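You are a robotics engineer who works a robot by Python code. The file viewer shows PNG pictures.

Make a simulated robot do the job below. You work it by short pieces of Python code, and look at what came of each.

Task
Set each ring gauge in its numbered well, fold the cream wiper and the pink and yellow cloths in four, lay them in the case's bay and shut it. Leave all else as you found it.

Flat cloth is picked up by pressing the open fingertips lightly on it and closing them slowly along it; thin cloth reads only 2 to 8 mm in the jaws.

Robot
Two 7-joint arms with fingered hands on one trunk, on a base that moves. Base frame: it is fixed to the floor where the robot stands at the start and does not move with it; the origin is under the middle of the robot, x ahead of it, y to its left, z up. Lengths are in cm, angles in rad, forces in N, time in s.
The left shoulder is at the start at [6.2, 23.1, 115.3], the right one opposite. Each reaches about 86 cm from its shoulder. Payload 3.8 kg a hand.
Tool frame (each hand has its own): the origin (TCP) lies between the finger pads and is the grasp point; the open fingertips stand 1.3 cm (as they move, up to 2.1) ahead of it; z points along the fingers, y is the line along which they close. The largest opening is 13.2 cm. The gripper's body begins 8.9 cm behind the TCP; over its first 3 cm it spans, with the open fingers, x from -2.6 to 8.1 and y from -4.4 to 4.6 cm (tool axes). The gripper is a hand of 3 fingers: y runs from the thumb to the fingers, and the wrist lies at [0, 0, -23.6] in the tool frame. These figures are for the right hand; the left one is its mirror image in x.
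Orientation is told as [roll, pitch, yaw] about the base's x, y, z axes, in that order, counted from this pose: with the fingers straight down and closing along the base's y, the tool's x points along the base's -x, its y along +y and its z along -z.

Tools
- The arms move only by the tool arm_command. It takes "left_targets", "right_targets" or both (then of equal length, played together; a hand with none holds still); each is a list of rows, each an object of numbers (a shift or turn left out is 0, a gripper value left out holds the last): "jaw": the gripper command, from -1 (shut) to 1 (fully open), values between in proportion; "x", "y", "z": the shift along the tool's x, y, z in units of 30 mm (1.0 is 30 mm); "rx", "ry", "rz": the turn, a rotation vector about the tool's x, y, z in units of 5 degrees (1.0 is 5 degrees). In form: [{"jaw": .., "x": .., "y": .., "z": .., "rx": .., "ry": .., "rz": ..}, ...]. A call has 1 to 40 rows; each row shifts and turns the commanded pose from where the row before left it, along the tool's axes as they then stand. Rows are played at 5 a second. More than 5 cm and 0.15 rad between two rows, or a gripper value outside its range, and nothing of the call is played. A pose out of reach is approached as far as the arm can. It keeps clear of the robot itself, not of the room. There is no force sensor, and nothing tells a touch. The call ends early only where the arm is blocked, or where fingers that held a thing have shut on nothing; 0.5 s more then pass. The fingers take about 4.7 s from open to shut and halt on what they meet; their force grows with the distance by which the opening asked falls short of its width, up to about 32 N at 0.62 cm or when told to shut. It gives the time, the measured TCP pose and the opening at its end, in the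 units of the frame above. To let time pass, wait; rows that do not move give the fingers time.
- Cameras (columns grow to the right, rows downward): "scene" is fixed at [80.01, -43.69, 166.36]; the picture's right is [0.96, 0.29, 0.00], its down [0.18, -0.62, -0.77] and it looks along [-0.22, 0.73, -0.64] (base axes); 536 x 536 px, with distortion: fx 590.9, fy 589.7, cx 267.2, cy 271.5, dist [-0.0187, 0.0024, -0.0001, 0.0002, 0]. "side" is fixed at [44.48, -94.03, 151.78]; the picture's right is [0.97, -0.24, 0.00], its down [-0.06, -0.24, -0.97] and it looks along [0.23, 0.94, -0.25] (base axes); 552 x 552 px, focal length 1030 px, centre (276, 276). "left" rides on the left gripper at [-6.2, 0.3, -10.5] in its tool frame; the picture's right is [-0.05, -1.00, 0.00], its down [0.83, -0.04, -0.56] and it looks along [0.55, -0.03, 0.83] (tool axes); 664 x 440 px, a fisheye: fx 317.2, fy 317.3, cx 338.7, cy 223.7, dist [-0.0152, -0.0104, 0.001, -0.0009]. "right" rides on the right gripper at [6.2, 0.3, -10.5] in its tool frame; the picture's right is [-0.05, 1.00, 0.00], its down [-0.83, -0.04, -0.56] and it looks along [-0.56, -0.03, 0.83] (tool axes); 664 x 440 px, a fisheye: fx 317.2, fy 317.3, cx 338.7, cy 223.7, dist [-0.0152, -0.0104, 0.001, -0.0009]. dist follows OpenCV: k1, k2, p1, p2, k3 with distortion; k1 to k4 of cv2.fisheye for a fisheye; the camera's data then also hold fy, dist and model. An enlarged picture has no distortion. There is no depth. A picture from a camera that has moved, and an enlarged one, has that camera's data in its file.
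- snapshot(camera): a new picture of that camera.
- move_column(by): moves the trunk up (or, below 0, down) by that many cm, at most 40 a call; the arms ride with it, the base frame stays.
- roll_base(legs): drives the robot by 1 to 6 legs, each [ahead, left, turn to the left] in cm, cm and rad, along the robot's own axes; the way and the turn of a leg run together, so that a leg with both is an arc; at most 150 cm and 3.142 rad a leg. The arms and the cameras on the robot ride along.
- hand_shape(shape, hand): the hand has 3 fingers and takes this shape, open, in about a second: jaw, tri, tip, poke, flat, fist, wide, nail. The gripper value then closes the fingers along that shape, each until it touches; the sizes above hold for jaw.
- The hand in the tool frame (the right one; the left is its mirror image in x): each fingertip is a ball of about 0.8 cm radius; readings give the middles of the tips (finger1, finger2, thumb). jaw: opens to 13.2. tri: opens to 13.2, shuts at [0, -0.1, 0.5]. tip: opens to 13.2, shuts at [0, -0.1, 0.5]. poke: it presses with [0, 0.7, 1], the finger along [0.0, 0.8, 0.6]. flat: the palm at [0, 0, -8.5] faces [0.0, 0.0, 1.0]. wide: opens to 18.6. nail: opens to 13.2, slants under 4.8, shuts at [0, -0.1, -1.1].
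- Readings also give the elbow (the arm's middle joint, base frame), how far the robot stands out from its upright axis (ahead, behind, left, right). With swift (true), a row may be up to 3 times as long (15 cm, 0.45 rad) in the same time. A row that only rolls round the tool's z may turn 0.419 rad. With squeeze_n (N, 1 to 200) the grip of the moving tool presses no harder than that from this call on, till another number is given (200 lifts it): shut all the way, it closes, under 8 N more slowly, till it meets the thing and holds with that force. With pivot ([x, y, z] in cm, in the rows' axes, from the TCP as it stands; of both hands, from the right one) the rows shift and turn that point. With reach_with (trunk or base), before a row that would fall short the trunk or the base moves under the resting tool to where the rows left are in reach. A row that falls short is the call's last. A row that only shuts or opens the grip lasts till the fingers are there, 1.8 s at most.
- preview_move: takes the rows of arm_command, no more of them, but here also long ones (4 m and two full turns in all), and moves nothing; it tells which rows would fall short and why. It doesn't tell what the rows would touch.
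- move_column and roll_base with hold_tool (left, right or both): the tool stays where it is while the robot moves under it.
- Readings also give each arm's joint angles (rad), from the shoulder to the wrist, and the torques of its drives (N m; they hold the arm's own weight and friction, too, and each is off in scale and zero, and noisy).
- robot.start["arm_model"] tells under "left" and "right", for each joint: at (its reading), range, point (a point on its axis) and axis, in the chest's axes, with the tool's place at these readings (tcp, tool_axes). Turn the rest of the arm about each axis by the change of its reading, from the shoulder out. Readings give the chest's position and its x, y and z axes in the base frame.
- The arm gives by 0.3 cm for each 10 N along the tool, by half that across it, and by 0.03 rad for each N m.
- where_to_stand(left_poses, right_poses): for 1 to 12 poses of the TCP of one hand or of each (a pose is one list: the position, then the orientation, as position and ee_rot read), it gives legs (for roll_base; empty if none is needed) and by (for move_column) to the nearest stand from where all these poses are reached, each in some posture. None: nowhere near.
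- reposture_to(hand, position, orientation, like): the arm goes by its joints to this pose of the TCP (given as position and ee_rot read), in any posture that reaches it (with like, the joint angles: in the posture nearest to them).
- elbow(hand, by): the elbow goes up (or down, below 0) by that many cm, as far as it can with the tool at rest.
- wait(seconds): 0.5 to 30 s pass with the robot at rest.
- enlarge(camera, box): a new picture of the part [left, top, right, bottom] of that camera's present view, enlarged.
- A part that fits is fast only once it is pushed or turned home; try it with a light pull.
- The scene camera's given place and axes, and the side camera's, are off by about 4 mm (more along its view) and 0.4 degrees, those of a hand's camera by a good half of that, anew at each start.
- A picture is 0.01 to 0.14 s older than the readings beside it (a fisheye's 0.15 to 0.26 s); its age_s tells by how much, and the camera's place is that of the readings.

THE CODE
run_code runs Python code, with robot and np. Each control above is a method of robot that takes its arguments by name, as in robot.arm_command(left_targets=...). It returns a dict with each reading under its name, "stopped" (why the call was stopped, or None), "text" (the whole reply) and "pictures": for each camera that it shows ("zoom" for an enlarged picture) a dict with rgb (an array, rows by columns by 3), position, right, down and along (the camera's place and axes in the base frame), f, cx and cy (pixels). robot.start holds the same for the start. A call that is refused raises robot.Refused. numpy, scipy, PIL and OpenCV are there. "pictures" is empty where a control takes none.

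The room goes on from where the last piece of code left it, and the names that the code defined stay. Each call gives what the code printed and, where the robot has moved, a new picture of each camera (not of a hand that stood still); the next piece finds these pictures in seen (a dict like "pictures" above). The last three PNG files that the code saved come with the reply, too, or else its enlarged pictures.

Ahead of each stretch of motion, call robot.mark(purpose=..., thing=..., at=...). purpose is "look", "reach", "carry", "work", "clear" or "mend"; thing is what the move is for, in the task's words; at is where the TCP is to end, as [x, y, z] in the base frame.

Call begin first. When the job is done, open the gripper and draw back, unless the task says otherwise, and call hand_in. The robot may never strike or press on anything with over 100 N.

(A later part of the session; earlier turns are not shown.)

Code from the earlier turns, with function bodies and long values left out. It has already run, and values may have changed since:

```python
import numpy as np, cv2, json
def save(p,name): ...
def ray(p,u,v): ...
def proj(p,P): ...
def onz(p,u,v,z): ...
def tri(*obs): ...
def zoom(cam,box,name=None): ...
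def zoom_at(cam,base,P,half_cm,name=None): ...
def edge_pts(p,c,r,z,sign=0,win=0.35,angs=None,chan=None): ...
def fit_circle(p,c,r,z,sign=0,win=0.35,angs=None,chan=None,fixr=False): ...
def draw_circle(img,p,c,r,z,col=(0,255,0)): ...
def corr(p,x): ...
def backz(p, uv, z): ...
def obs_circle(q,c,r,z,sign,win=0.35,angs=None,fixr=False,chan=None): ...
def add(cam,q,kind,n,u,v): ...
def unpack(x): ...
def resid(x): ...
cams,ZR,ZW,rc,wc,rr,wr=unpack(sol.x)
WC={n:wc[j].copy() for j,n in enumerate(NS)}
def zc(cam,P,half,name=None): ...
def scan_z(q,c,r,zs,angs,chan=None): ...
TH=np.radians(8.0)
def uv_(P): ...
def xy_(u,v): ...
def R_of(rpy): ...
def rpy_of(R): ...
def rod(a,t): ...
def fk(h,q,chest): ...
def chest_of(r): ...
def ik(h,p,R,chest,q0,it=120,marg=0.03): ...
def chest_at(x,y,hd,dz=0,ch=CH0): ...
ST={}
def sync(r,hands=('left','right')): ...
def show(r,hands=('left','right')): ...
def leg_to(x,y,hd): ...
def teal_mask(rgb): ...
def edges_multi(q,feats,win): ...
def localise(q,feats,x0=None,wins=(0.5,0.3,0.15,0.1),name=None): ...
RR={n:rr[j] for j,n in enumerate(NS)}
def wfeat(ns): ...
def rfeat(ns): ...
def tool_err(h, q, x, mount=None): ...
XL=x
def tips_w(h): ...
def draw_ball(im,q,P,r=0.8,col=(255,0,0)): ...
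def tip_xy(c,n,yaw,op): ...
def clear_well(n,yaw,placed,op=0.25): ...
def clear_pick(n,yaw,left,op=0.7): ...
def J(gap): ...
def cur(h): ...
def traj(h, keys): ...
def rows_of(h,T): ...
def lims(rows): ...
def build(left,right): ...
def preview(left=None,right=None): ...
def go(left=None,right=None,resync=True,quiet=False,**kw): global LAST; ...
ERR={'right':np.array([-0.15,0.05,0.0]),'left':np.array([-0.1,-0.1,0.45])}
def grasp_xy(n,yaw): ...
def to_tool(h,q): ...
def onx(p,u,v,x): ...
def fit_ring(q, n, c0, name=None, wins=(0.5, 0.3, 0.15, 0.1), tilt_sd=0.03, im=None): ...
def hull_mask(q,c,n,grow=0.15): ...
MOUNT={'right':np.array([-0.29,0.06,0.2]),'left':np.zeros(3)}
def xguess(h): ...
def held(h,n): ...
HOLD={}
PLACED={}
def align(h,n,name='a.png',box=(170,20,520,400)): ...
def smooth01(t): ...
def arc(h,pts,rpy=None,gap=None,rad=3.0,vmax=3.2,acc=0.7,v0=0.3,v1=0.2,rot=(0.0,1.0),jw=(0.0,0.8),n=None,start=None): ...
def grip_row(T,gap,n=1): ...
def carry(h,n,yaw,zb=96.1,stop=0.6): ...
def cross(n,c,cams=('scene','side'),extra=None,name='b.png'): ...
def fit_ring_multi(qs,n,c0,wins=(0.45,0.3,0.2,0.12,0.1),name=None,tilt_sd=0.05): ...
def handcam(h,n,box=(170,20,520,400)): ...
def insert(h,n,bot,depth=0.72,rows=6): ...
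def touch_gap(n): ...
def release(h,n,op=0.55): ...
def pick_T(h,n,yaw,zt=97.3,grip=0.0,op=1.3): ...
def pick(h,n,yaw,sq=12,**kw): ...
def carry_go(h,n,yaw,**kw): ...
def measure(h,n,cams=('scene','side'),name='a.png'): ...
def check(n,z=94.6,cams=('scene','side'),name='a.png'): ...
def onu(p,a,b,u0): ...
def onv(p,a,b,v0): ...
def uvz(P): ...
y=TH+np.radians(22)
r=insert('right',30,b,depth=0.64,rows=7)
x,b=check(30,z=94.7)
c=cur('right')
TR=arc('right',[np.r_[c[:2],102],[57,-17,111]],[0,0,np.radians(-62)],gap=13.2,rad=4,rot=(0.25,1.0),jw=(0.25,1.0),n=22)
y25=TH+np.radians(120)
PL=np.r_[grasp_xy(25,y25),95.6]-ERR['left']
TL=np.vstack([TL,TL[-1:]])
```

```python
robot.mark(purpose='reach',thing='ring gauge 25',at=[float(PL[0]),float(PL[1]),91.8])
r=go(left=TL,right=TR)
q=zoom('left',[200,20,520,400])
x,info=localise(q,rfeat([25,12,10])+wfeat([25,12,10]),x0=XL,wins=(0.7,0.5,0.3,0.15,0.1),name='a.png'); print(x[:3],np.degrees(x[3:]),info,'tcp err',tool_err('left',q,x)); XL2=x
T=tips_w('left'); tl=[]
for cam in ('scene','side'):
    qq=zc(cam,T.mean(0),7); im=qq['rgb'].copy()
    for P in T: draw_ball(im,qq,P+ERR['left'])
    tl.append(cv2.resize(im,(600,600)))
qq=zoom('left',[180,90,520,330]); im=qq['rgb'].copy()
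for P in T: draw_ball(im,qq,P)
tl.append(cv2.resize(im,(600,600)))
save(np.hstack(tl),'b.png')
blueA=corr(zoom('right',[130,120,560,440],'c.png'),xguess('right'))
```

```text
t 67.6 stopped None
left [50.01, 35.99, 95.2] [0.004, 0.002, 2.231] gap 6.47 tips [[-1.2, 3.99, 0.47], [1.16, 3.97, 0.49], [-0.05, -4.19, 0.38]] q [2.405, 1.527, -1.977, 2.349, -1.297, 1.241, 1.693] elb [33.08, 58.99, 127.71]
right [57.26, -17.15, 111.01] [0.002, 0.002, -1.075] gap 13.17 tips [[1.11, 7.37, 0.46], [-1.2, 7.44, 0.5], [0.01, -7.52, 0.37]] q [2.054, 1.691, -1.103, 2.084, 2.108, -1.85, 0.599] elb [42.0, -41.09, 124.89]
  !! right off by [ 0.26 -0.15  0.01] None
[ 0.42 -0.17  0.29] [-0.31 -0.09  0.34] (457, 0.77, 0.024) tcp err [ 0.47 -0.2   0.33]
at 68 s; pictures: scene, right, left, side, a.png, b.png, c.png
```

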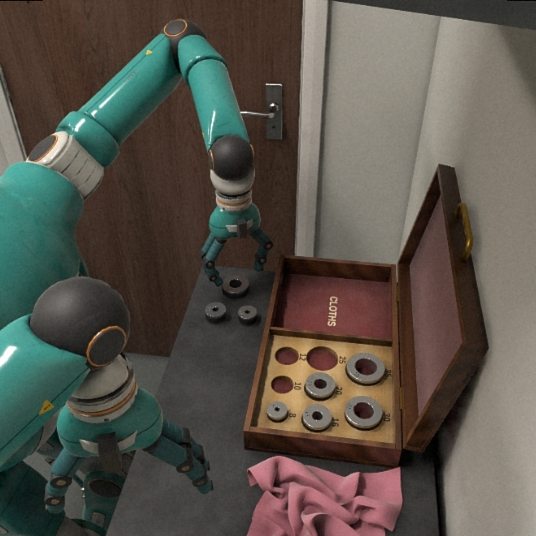

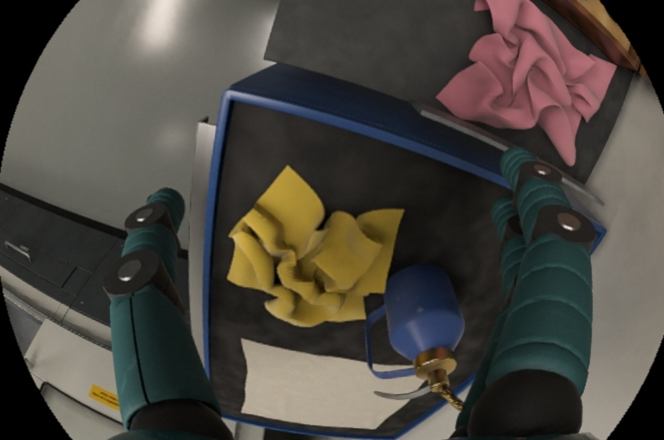

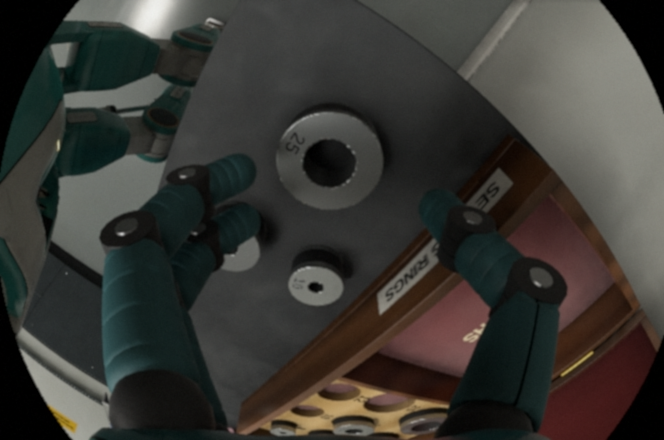

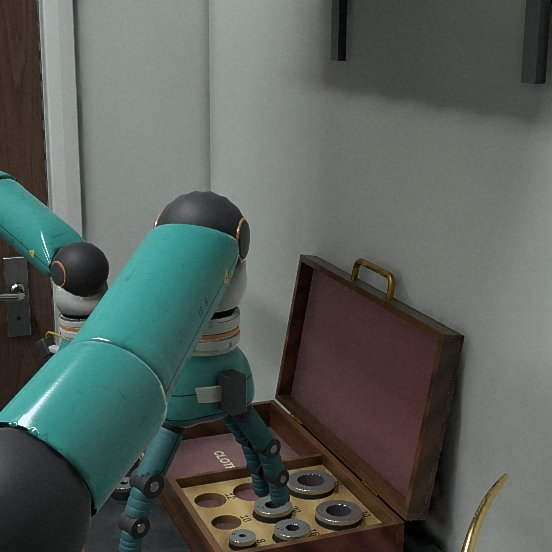

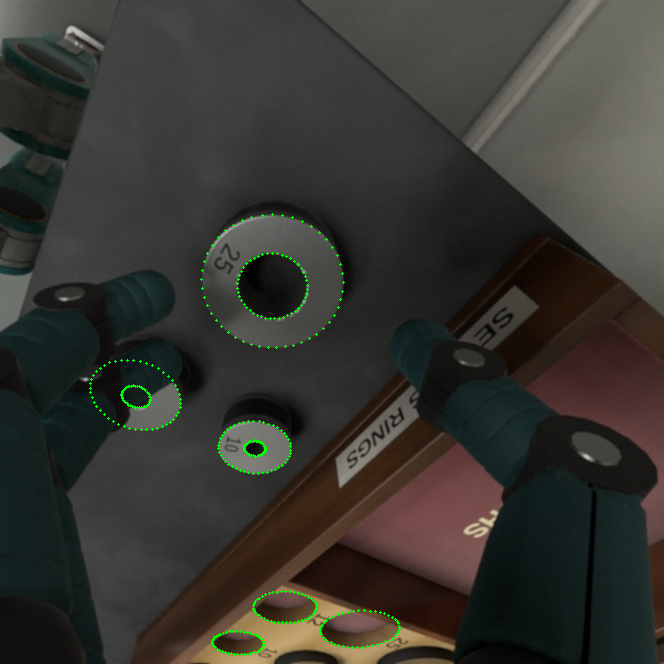

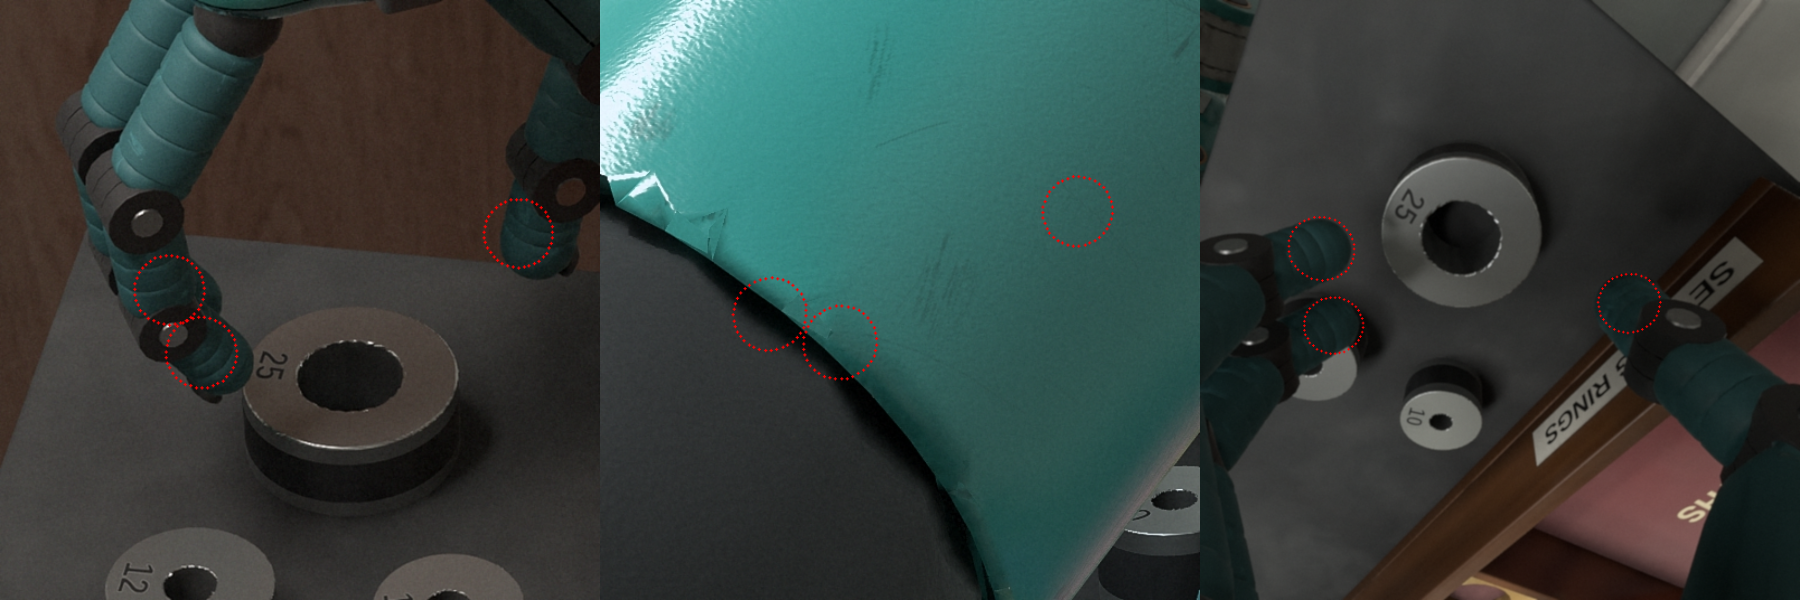

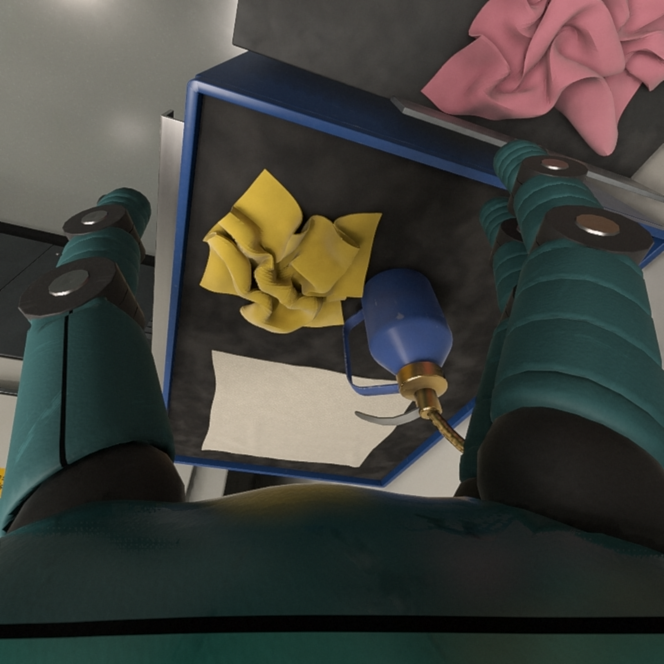

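```python
ERR['left']=np.array([0.35,-0.2,0.3]); MOUNT['left']=np.array([0,-0.1,0.0])
def held(h,n):
    q=zoom(h,[245,110,435,300]); q=corr(q,xguess(h))
    p=np.array(ST[h+'_position'])+ERR[h]; R=R_of(ST[h+'_ee_rot'])
    x,info=fit_ring(q,n,p+R@np.array([0,0.13,0]))
    off=R.T@(x[:3]-p); print('ring top in tool',off,'tilt deg',np.degrees(x[3:]),info); return off
P=np.r_[grasp_xy(25,y25),92.2]-ERR['left']
T=arc('left',[P+[0,0,1.5],P],y25,gap=touch_gap(25)+1.2,rad=1.2,vmax=1.2); T=grip_row(np.vstack([T,T[-1:]]),0)
robot.mark(purpose='reach',thing='ring gauge 25',at=list(map(float,P)))
r=go(left=T,squeeze_n=15); HOLD['left']=held('left',25)
assert abs(r['left_finger_gap']-touch_gap(25))<0.7
r=carry_go('left',25,y25,zb=96.3,stop=0.7)
x,b=measure('left',25)
```

```text
t 70.2 stopped None
left [49.53, 36.1, 91.89] [-0.002, 0.0, 2.236] gap 4.33 tips [[-1.27, 3.04, 0.49], [1.24, 2.95, 0.51], [-0.09, -2.83, 0.36]] q [2.325, 1.508, -2.004, 2.381, -1.403, 1.175, 1.751] elb [34.01, 59.11, 126.59]
ring top in tool [-0.04  0.09 -0.06] tilt deg [0.45 0.73] (110, 0.99)
t 73.6 stopped None
left [69.68, 21.41, 95.64] [-0.007, -0.002, 2.238] gap 4.33 tips [[-1.27, 3.04, 0.49], [1.24, 2.95, 0.51], [-0.09, -2.83, 0.36]] q [2.276, 0.787, -1.838, 1.485, -1.101, 1.272, 1.562] elb [49.41, 42.1, 126.8]
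cam corr [-0.14 -0.19  0.19] [-0.72  0.21  0.15] (101, 1.0, 0.008)
ring top [69.77 20.89 96.21] tilt [0.49 0.32] [(109, 0.86)] top-well [-0.09 -0.29] bottom-well [-0.1  -0.27] bottom over insert 0.87
ring top [69.78 20.88 96.17] tilt [-0.44 -0.17] [(109, 0.77), (30, 0.47), (110, 0.8)] top-well [-0.07 -0.3 ] bottom-well [-0.06 -0.32] bottom over insert 0.83
at 74 s; pictures: scene, left, side, a.png
```

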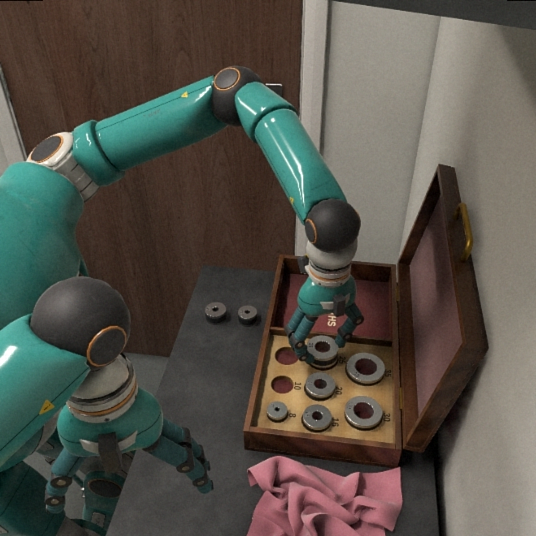

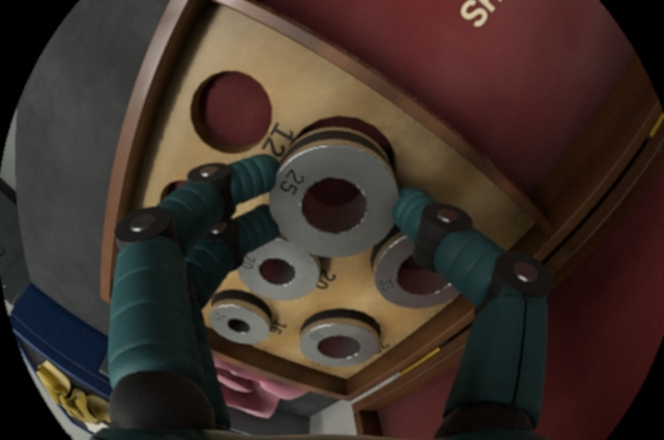

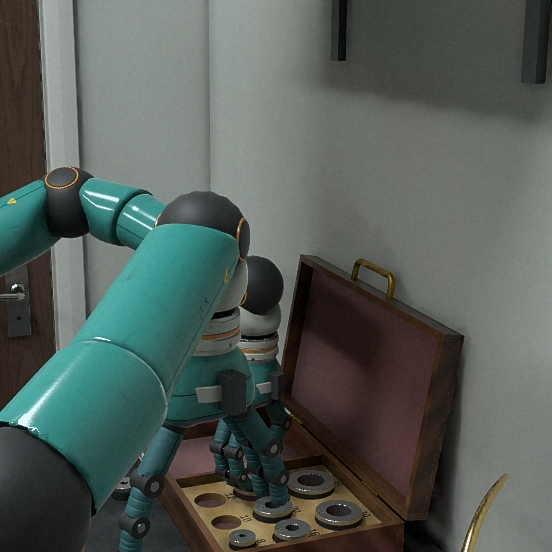

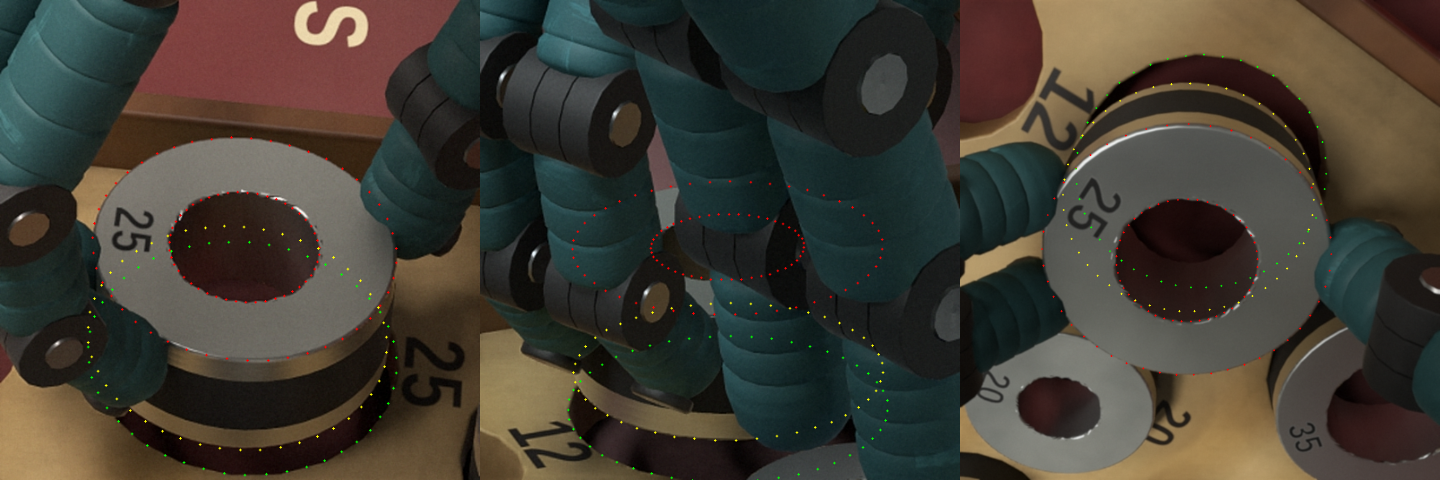

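```python
b=np.r_[WC[25]+[-0.08,-0.29],ZW+0.83]
r=insert('left',25,b,depth=0.68,rows=7)
x,b=measure('left',25,cams=('scene',))
```

```text
t 75.3 stopped None
left [69.72, 21.72, 94.1] [-0.007, 0.0, 2.238] gap 4.33 tips [[-1.27, 3.04, 0.49], [1.24, 2.95, 0.51], [-0.09, -2.83, 0.36]] q [2.251, 0.785, -1.847, 1.492, -1.121, 1.246, 1.566] elb [49.68, 42.31, 126.0]
aim [69.76 21.7  94.13]
cam corr [-0.12 -0.31  0.38] [-0.01 -0.13  0.06] (65, 0.89, 0.008)
ring top [69.87 21.2  94.83] tilt [1.23 0.77] [(109, 0.92)] top-well [0.01 0.02] bottom-well [-0.02  0.07] bottom over insert -0.51
ring top [69.89 21.12 94.67] tilt [-0.33 -0.88] [(112, 0.72), (110, 0.77)] top-well [ 0.04 -0.06] bottom-well [ 0.07 -0.07] bottom over insert -0.67
at 75 s; pictures: scene, left, side, a.png
```

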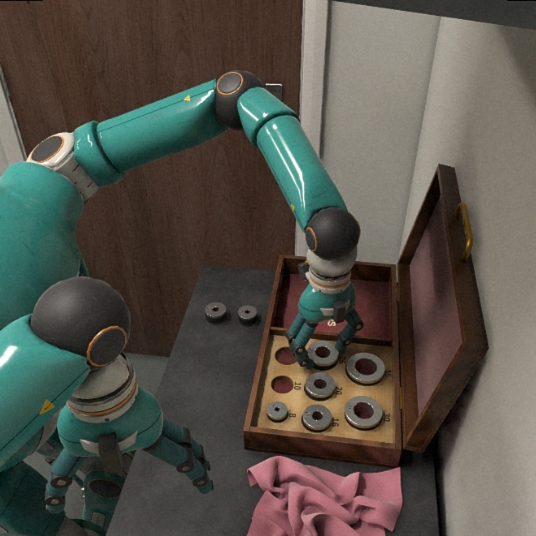

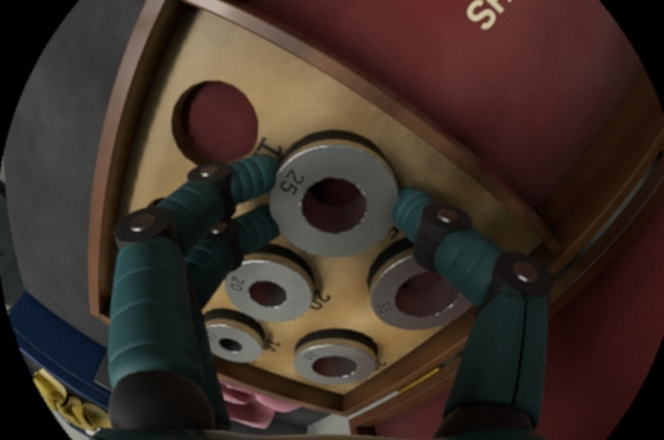

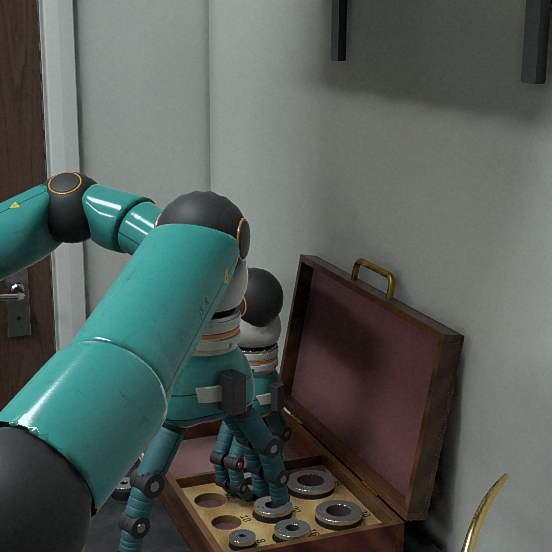

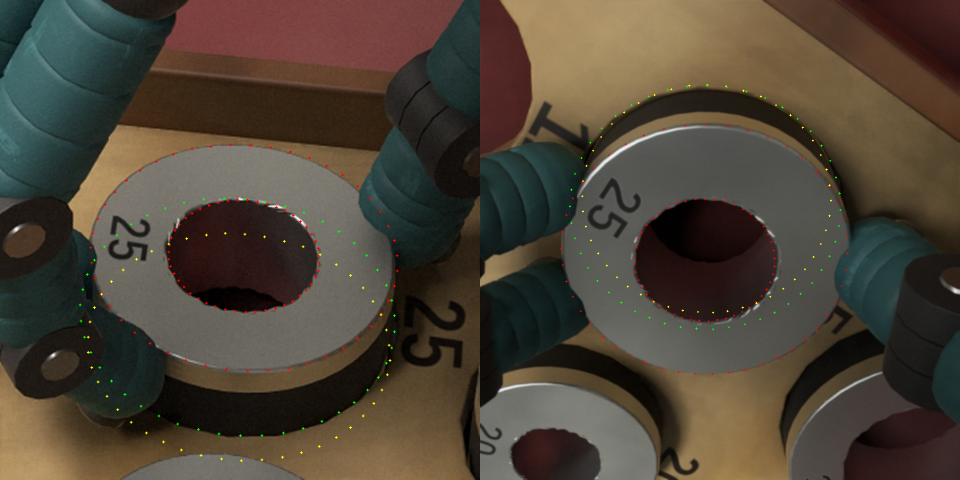

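```python
release('left',25,op=0.4)
y=TH+np.radians(160)
preview(left=pick_T('left',12,TH+np.radians(150),zt=97.5,grip=0.05))
r=pick('left',12,TH+np.radians(150),sq=12,zt=97.5,grip=0.05)
assert abs(r['left_finger_gap']-touch_gap(12))<0.7
ERR_keep=ERR['left'].copy(); ERR['left']=np.array([0.27,-0.42,0.42])
r=carry_go('left',12,y,zb=96.2,stop=0.7)
x,b=measure('left',12)
```

```text
released, gap 5.03
{'left_targets': (16, array([3.19, 0.1 ]))}
every row is in reach
left fingertips at the last pose, as now bent (base frame): [[45.9, 25.8, 91.6], [48.2, 25.0, 91.6], [49.6, 31.7, 91.6]]
t 80.9 stopped None
left [48.33, 28.55, 92.05] [0.002, -0.005, 2.754] gap 3.11 tips [[-1.22, 2.31, 0.57], [1.2, 2.29, 0.51], [0.02, -2.34, 0.42]] q [2.447, 1.232, -2.063, 2.417, -1.356, 1.031, 2.525] elb [39.89, 53.11, 130.49]
ring top in tool [-0.13  0.02  0.06] tilt deg [0.33 0.67] (106, 0.97)
t 83.8 stopped None
left [64.01, 20.55, 95.67] [-0.002, 0.002, 2.93] gap 3.03 tips [[-1.28, 2.28, 0.46], [1.2, 2.29, 0.51], [0.02, -2.34, 0.39]] q [2.407, 0.845, -1.946, 1.74, -1.059, 1.148, 2.386] elb [47.38, 42.91, 130.2]
cam corr [ 0.02 -0.17 -0.01] [ 0.04 -0.06 -0.71] (19, 1.0, 0.008)
ring top [64.2 19.9 96. ] tilt [ 0.57 -0.23] [(106, 0.93)] top-well [ 0.05 -0.2 ] bottom-well [ 0.06 -0.18] bottom over insert 0.66
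ring top [64.18 19.91 96.04] tilt [ 0.12 -0.61] [(73, 0.58), (35, 0.63), (106, 0.91)] top-well [ 0.03 -0.19] bottom-well [ 0.05 -0.19] bottom over insert 0.7
at 84 s; pictures: scene, left, side, a.png
```

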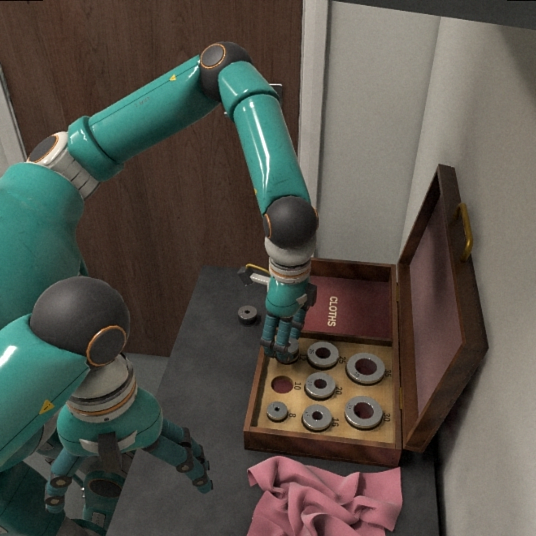

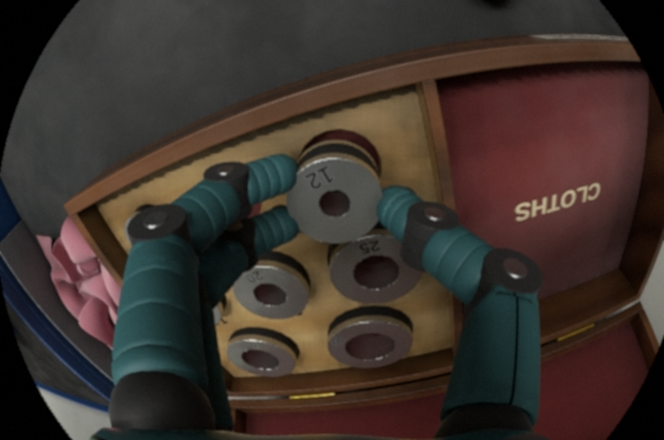

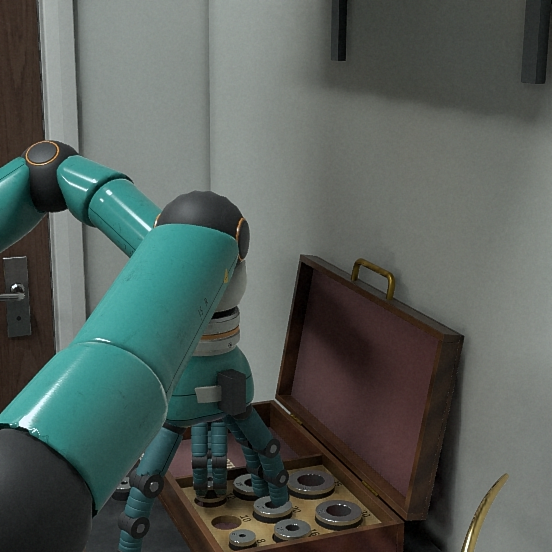

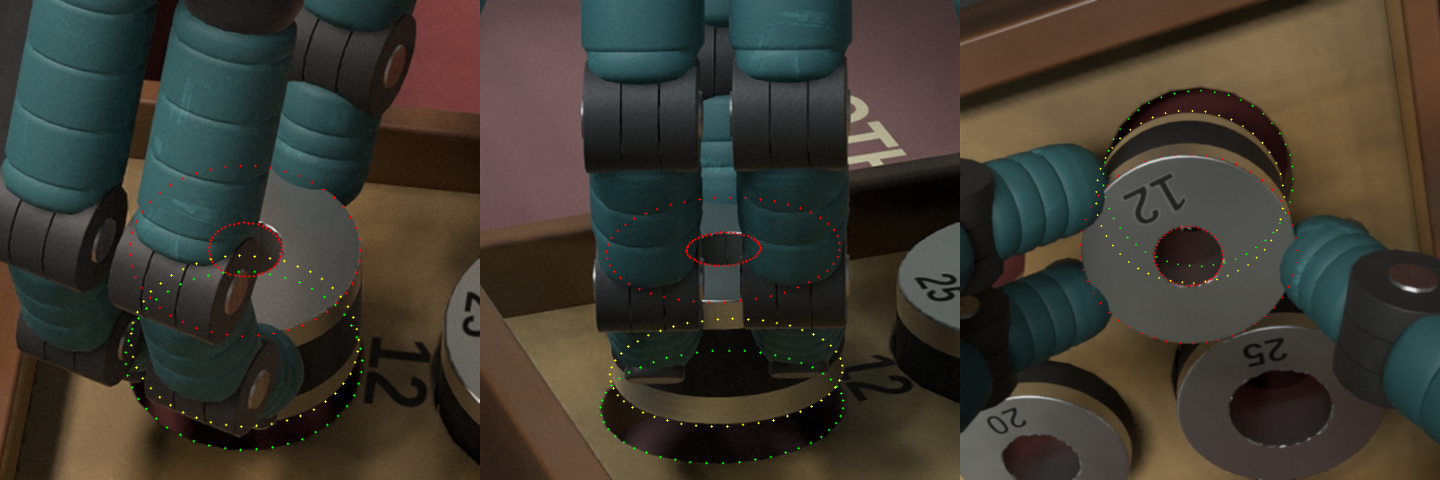

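```python
b=np.r_[WC[12]+[0.05,-0.18],ZW+0.7]
r=insert('left',12,b,depth=0.6,rows=7)
x,b=measure('left',12)
```

```text
t 85.5 stopped None
left [64.01, 20.69, 94.43] [-0.002, 0.004, 2.93] gap 3.03 tips [[-1.28, 2.28, 0.46], [1.2, 2.29, 0.51], [0.02, -2.34, 0.39]] q [2.389, 0.84, -1.957, 1.751, -1.079, 1.124, 2.395] elb [47.69, 42.92, 129.61]
aim [63.96 20.73 94.37]
cam corr [ 0.57 -0.27  0.31] [ 0.03 -0.05 -0.06] (17, 0.71, 0.038)
ring top [64.76 20.01 95.06] tilt [ 0.63 -0.22] [(104, 0.94)] top-well [ 0.61 -0.09] bottom-well [ 0.61 -0.06] bottom over insert -0.28
ring top [64.56 20.05 95.41] tilt [0.61 3.08] [(65, 0.43), (16, 0.38), (104, 0.88)] top-well [ 0.41 -0.05] bottom-well [ 0.29 -0.03] bottom over insert 0.07
at 86 s; pictures: scene, left, side, a.png
```

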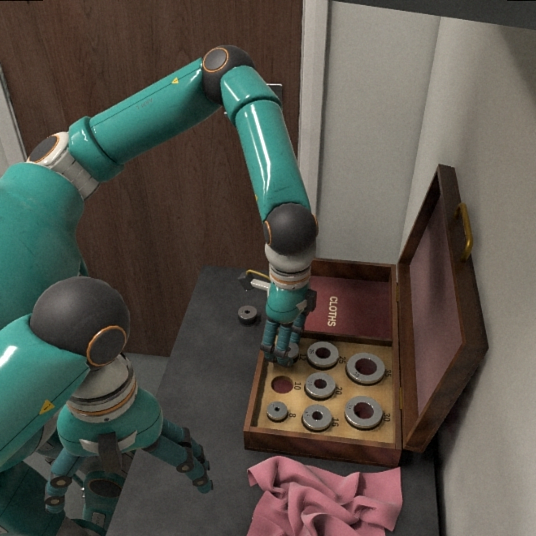

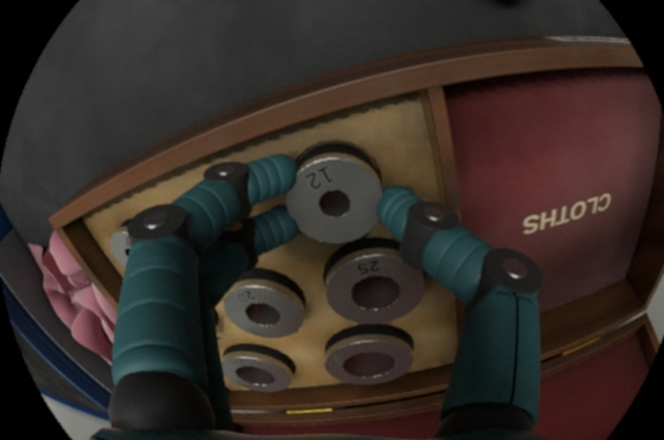

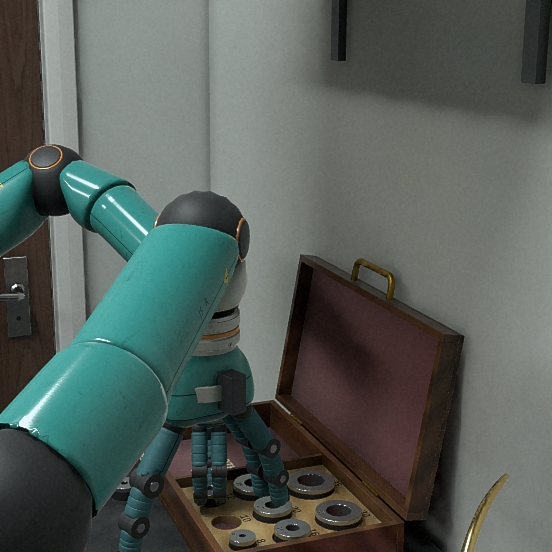

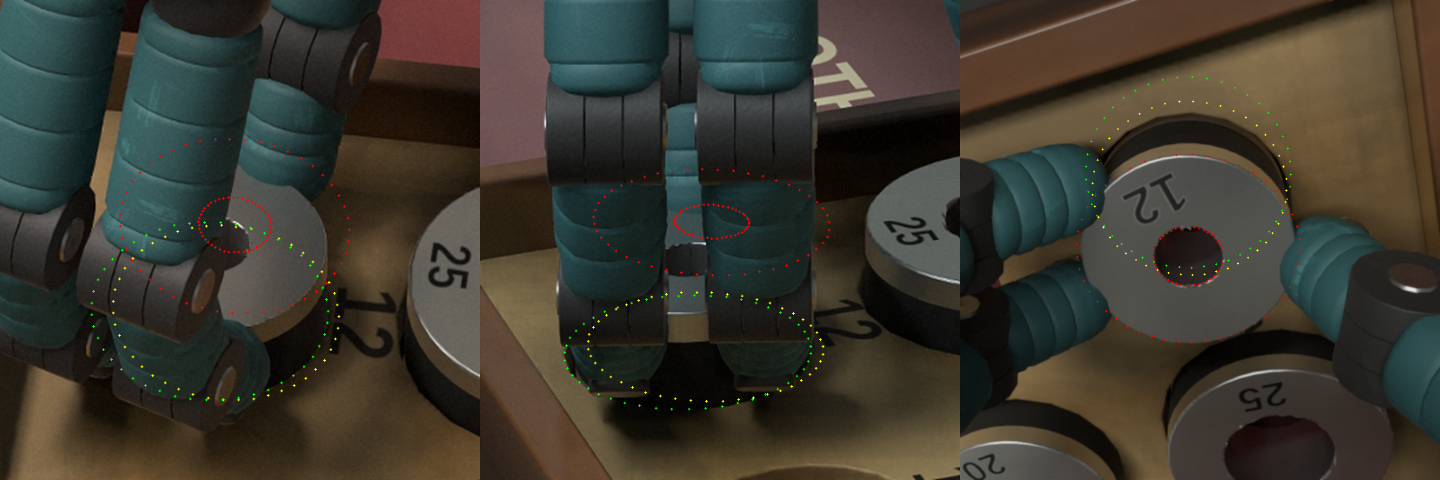

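```python
release('left',12,op=0.35)
ERR['left']=np.array([0.33,-0.35,0.3])
y=TH+np.radians(167)
r=pick('left',10,y,sq=12,zt=97.5,grip=0.03,op=1.2)
SEAT={}; tiles=[]
for n in PLACED:
    q=zc('scene',[*WC[n],94.3],4); c,rr_,i=fit_circle(q,WC[n],n/20,94.34,sign=1,win=0.25); c2,r2,i2=fit_circle(q,c,RR[n],94.34,sign=-1,win=0.15)
    print(n,c-WC[n],round(2*rr_,2),round(i,2),c2-WC[n],round(2*r2,2),round(i2,2)); SEAT[n]=c
    im=q['rgb'].copy(); draw_circle(im,q,WC[n],RR[n],94.34); tiles.append(cv2.resize(im,(300,300)))
tiles.append(tiles[0]*0); save(np.vstack([np.hstack(tiles[:4]),np.hstack(tiles[4:])]),'a.png')
```

```text
released, gap 3.51
t 90.2 stopped None
left [53.99, 29.54, 91.87] [0.007, -0.003, 3.054] gap 2.63 tips [[-1.19, 2.11, 0.41], [1.11, 2.14, 0.46], [-0.04, -2.21, 0.36]] q [2.424, 1.19, -2.091, 2.215, -1.283, 1.025, 2.635] elb [41.01, 52.32, 130.11]
ring top in tool [-0.04 -0.04 -0.02] tilt deg [0.49 0.04] (105, 0.97)
16 [ 0.11 -0.06] 1.62 0.99 [ 0.11 -0.07] 4.13 0.97
20 [0.09 0.06] 2.01 1.0 [0.09 0.05] 4.51 0.97
8 [-0.05 -0.09] 0.8 1.0 [-0.05 -0.11] 2.96 0.97
35 [ 0.1  -0.12] 3.51 1.0 [ 0.09 -0.13] 5.91 0.96
30 [-0.08 -0.13] 3.03 1.0 [-0.07 -0.15] 5.4 0.93
25 [0.03 0.06] 2.51 0.99 [0.03 0.05] 5.0 0.97
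12 [0.1 0.1] 1.21 1.0 [0.09 0.08] 3.75 0.96
at 90 s; pictures: scene, left, side, a.png
```

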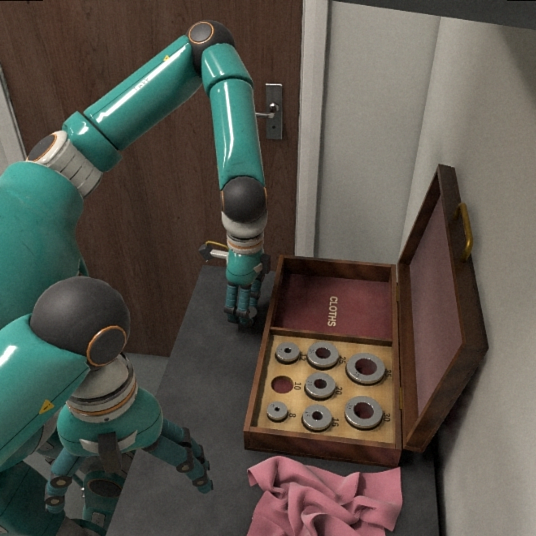

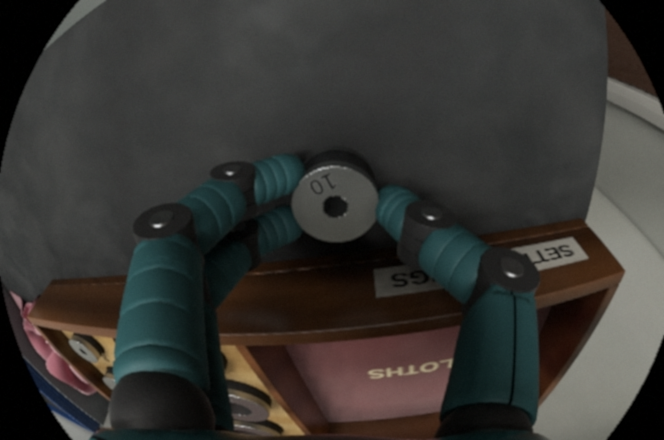

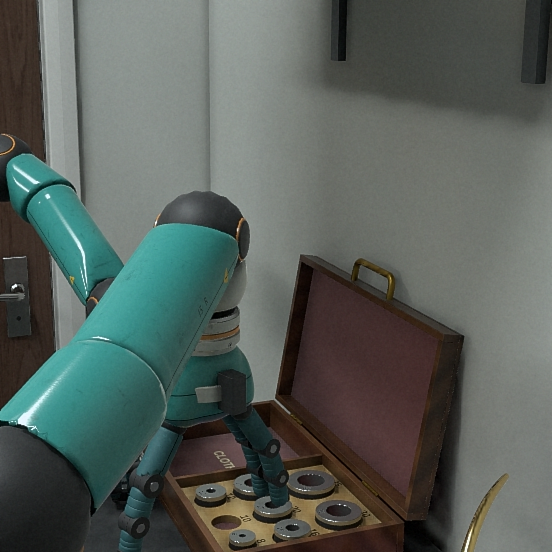

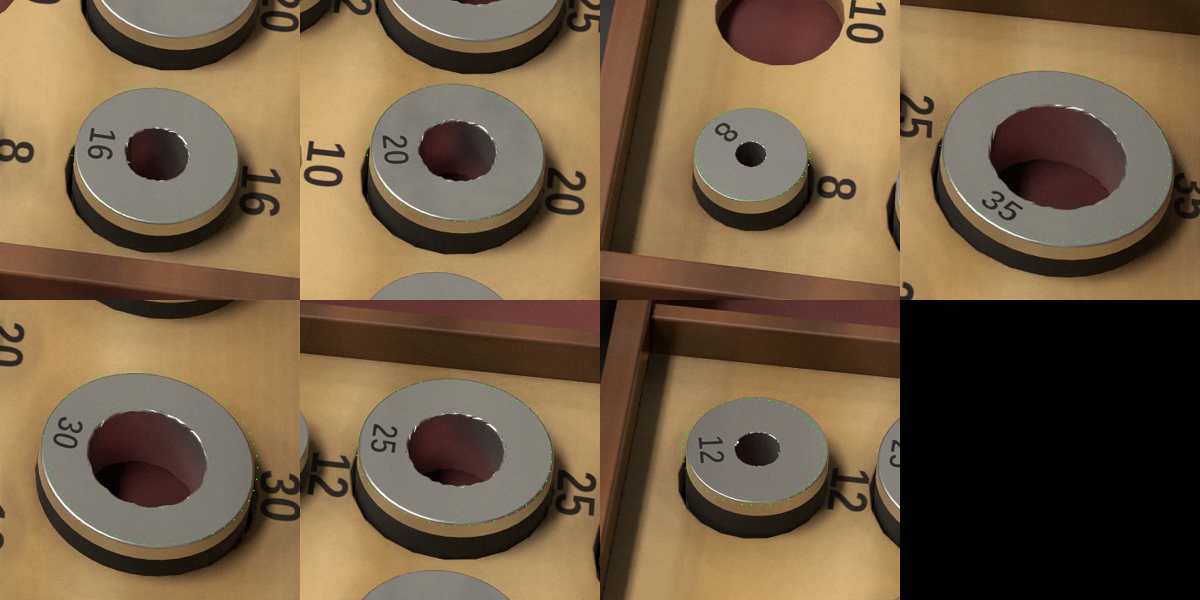

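```python
def sfeat(): return [(SEAT[k],k/20,94.34,1) for k in SEAT]
def handcam(h,n,box=(170,20,520,400)):
    q=zoom(h,box); x0=xguess(h); p=np.array(ST[h+'_position'])+ERR[h]; R=R_of(ST[h+'_ee_rot'])
    qq=corr(q,x0); xr,_=fit_ring(qq,n,p+R@HOLD[h]); q['mask']=hull_mask(qq,xr[:3],n,0.05)
    x,info=localise(q,wfeat([n])+sfeat(),x0=x0,wins=(0.35,0.25,0.15,0.1),name='b.png')
    print('cam corr',x[:3]-x0[:3],np.degrees(x[3:]),info)
    return corr(zoom(h,[240,100,440,300]),x),xr[:3]+x[:3]-x0[:3]
ERR['left']=np.array([0.27,-0.55,0.42])
r=carry_go('left',10,y,zb=96.3,stop=0.7)
x,b=measure('left',10)
```

```text
t 93.4 stopped None
left [64.84, 14.65, 95.54] [-0.002, -0.002, 3.054] gap 2.63 tips [[-1.19, 2.11, 0.41], [1.11, 2.14, 0.46], [-0.04, -2.21, 0.36]] q [2.414, 0.675, -1.923, 1.613, -1.002, 1.154, 2.545] elb [49.09, 37.7, 129.88]
cam corr [-0.06  0.05 -0.02] [-0.88 -0.15  0.17] (340, 0.81, 0.021)
ring top [65.11 13.99 95.89] tilt [ 0.34 -0.71] [(104, 0.97)] top-well [ 0.11 -0.12] bottom-well [ 0.14 -0.11] bottom over insert 0.55
ring top [65.03 14.   96.03] tilt [0.15 0.46] [(40, 0.5), (28, 0.86), (104, 0.95)] top-well [ 0.03 -0.11] bottom-well [ 0.02 -0.1 ] bottom over insert 0.69
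at 93 s; pictures: scene, left, side, b.png, a.png
```

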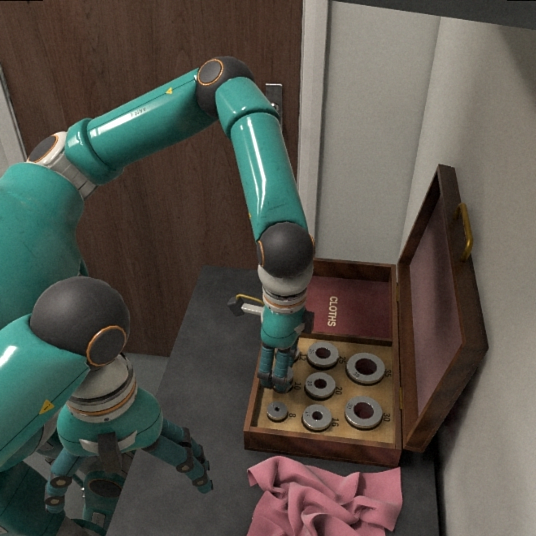

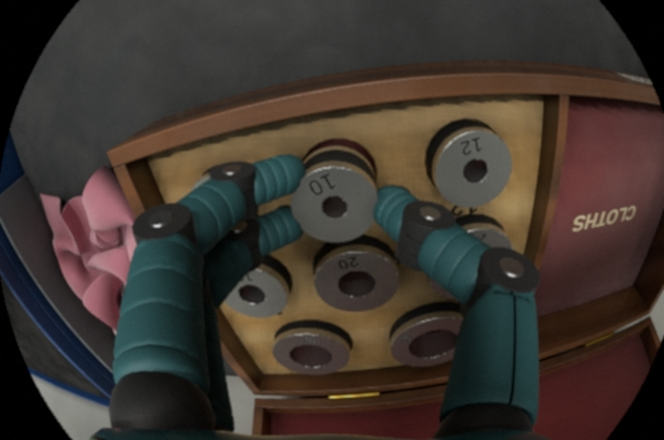

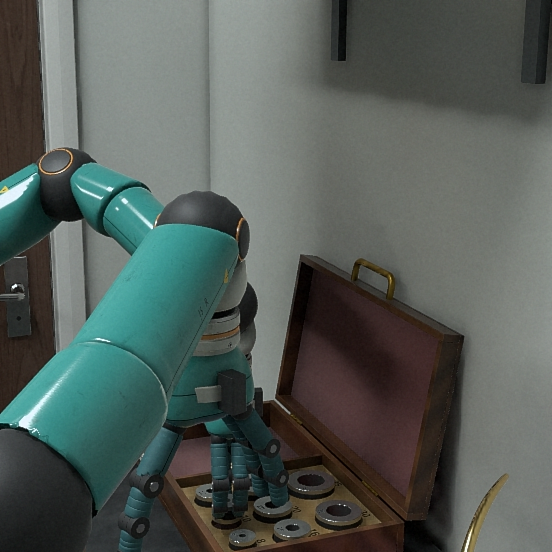

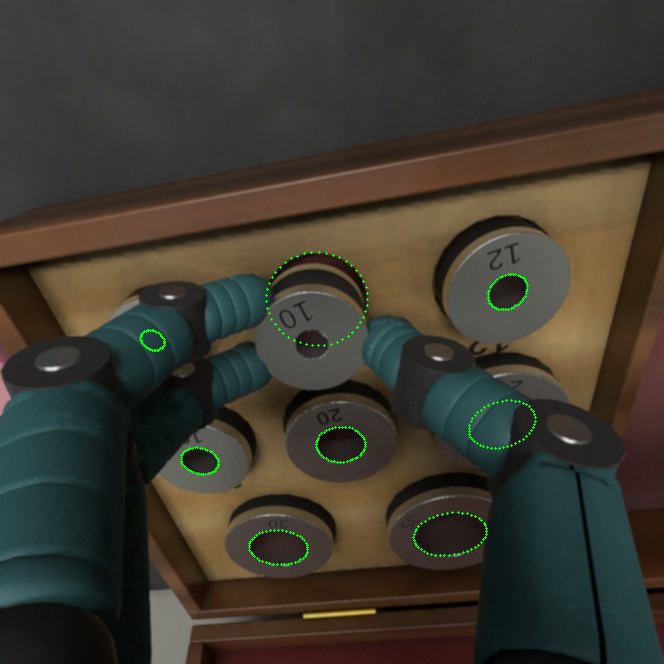

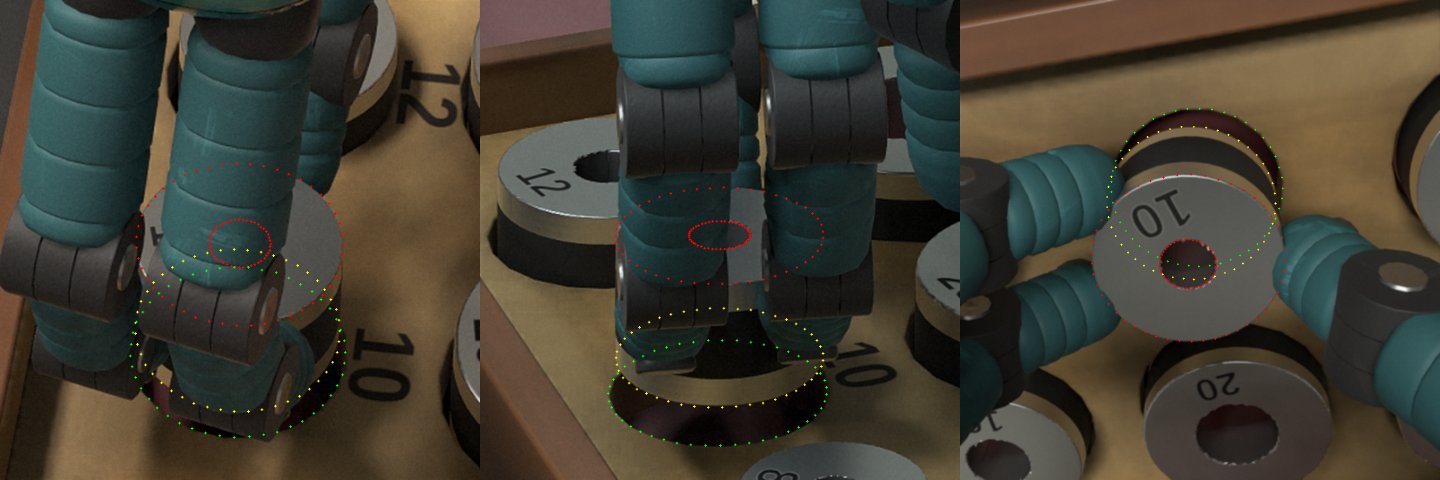

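```python
b=np.r_[WC[10]+[0.04,-0.11],ZW+0.69]
r=insert('left',10,b,depth=0.68,rows=7)
x,b=measure('left',10)
```

```text
t 95.3 stopped None
left [64.77, 14.73, 94.26] [0.0, -0.002, 3.054] gap 2.63 tips [[-1.19, 2.11, 0.41], [1.11, 2.14, 0.46], [-0.04, -2.21, 0.36]] q [2.396, 0.67, -1.934, 1.623, -1.019, 1.127, 2.555] elb [49.41, 37.7, 129.3]
aim [64.8  14.76 94.17]
cam corr [-0.04  0.06  0.03] [-0.89 -0.18  0.15] (304, 0.82, 0.02)
ring top [65.04 14.1  94.67] tilt [0.18 0.02] [(104, 0.96)] top-well [ 0.05 -0.01] bottom-well [ 0.05 -0.  ] bottom over insert -0.67
ring top [65.   14.1  94.73] tilt [-0.3  0.7] [(39, 0.44), (29, 0.79), (104, 0.95)] top-well [ 0.01 -0.01] bottom-well [-0.02 -0.02] bottom over insert -0.61
at 95 s; pictures: scene, left, side, b.png, a.png
```

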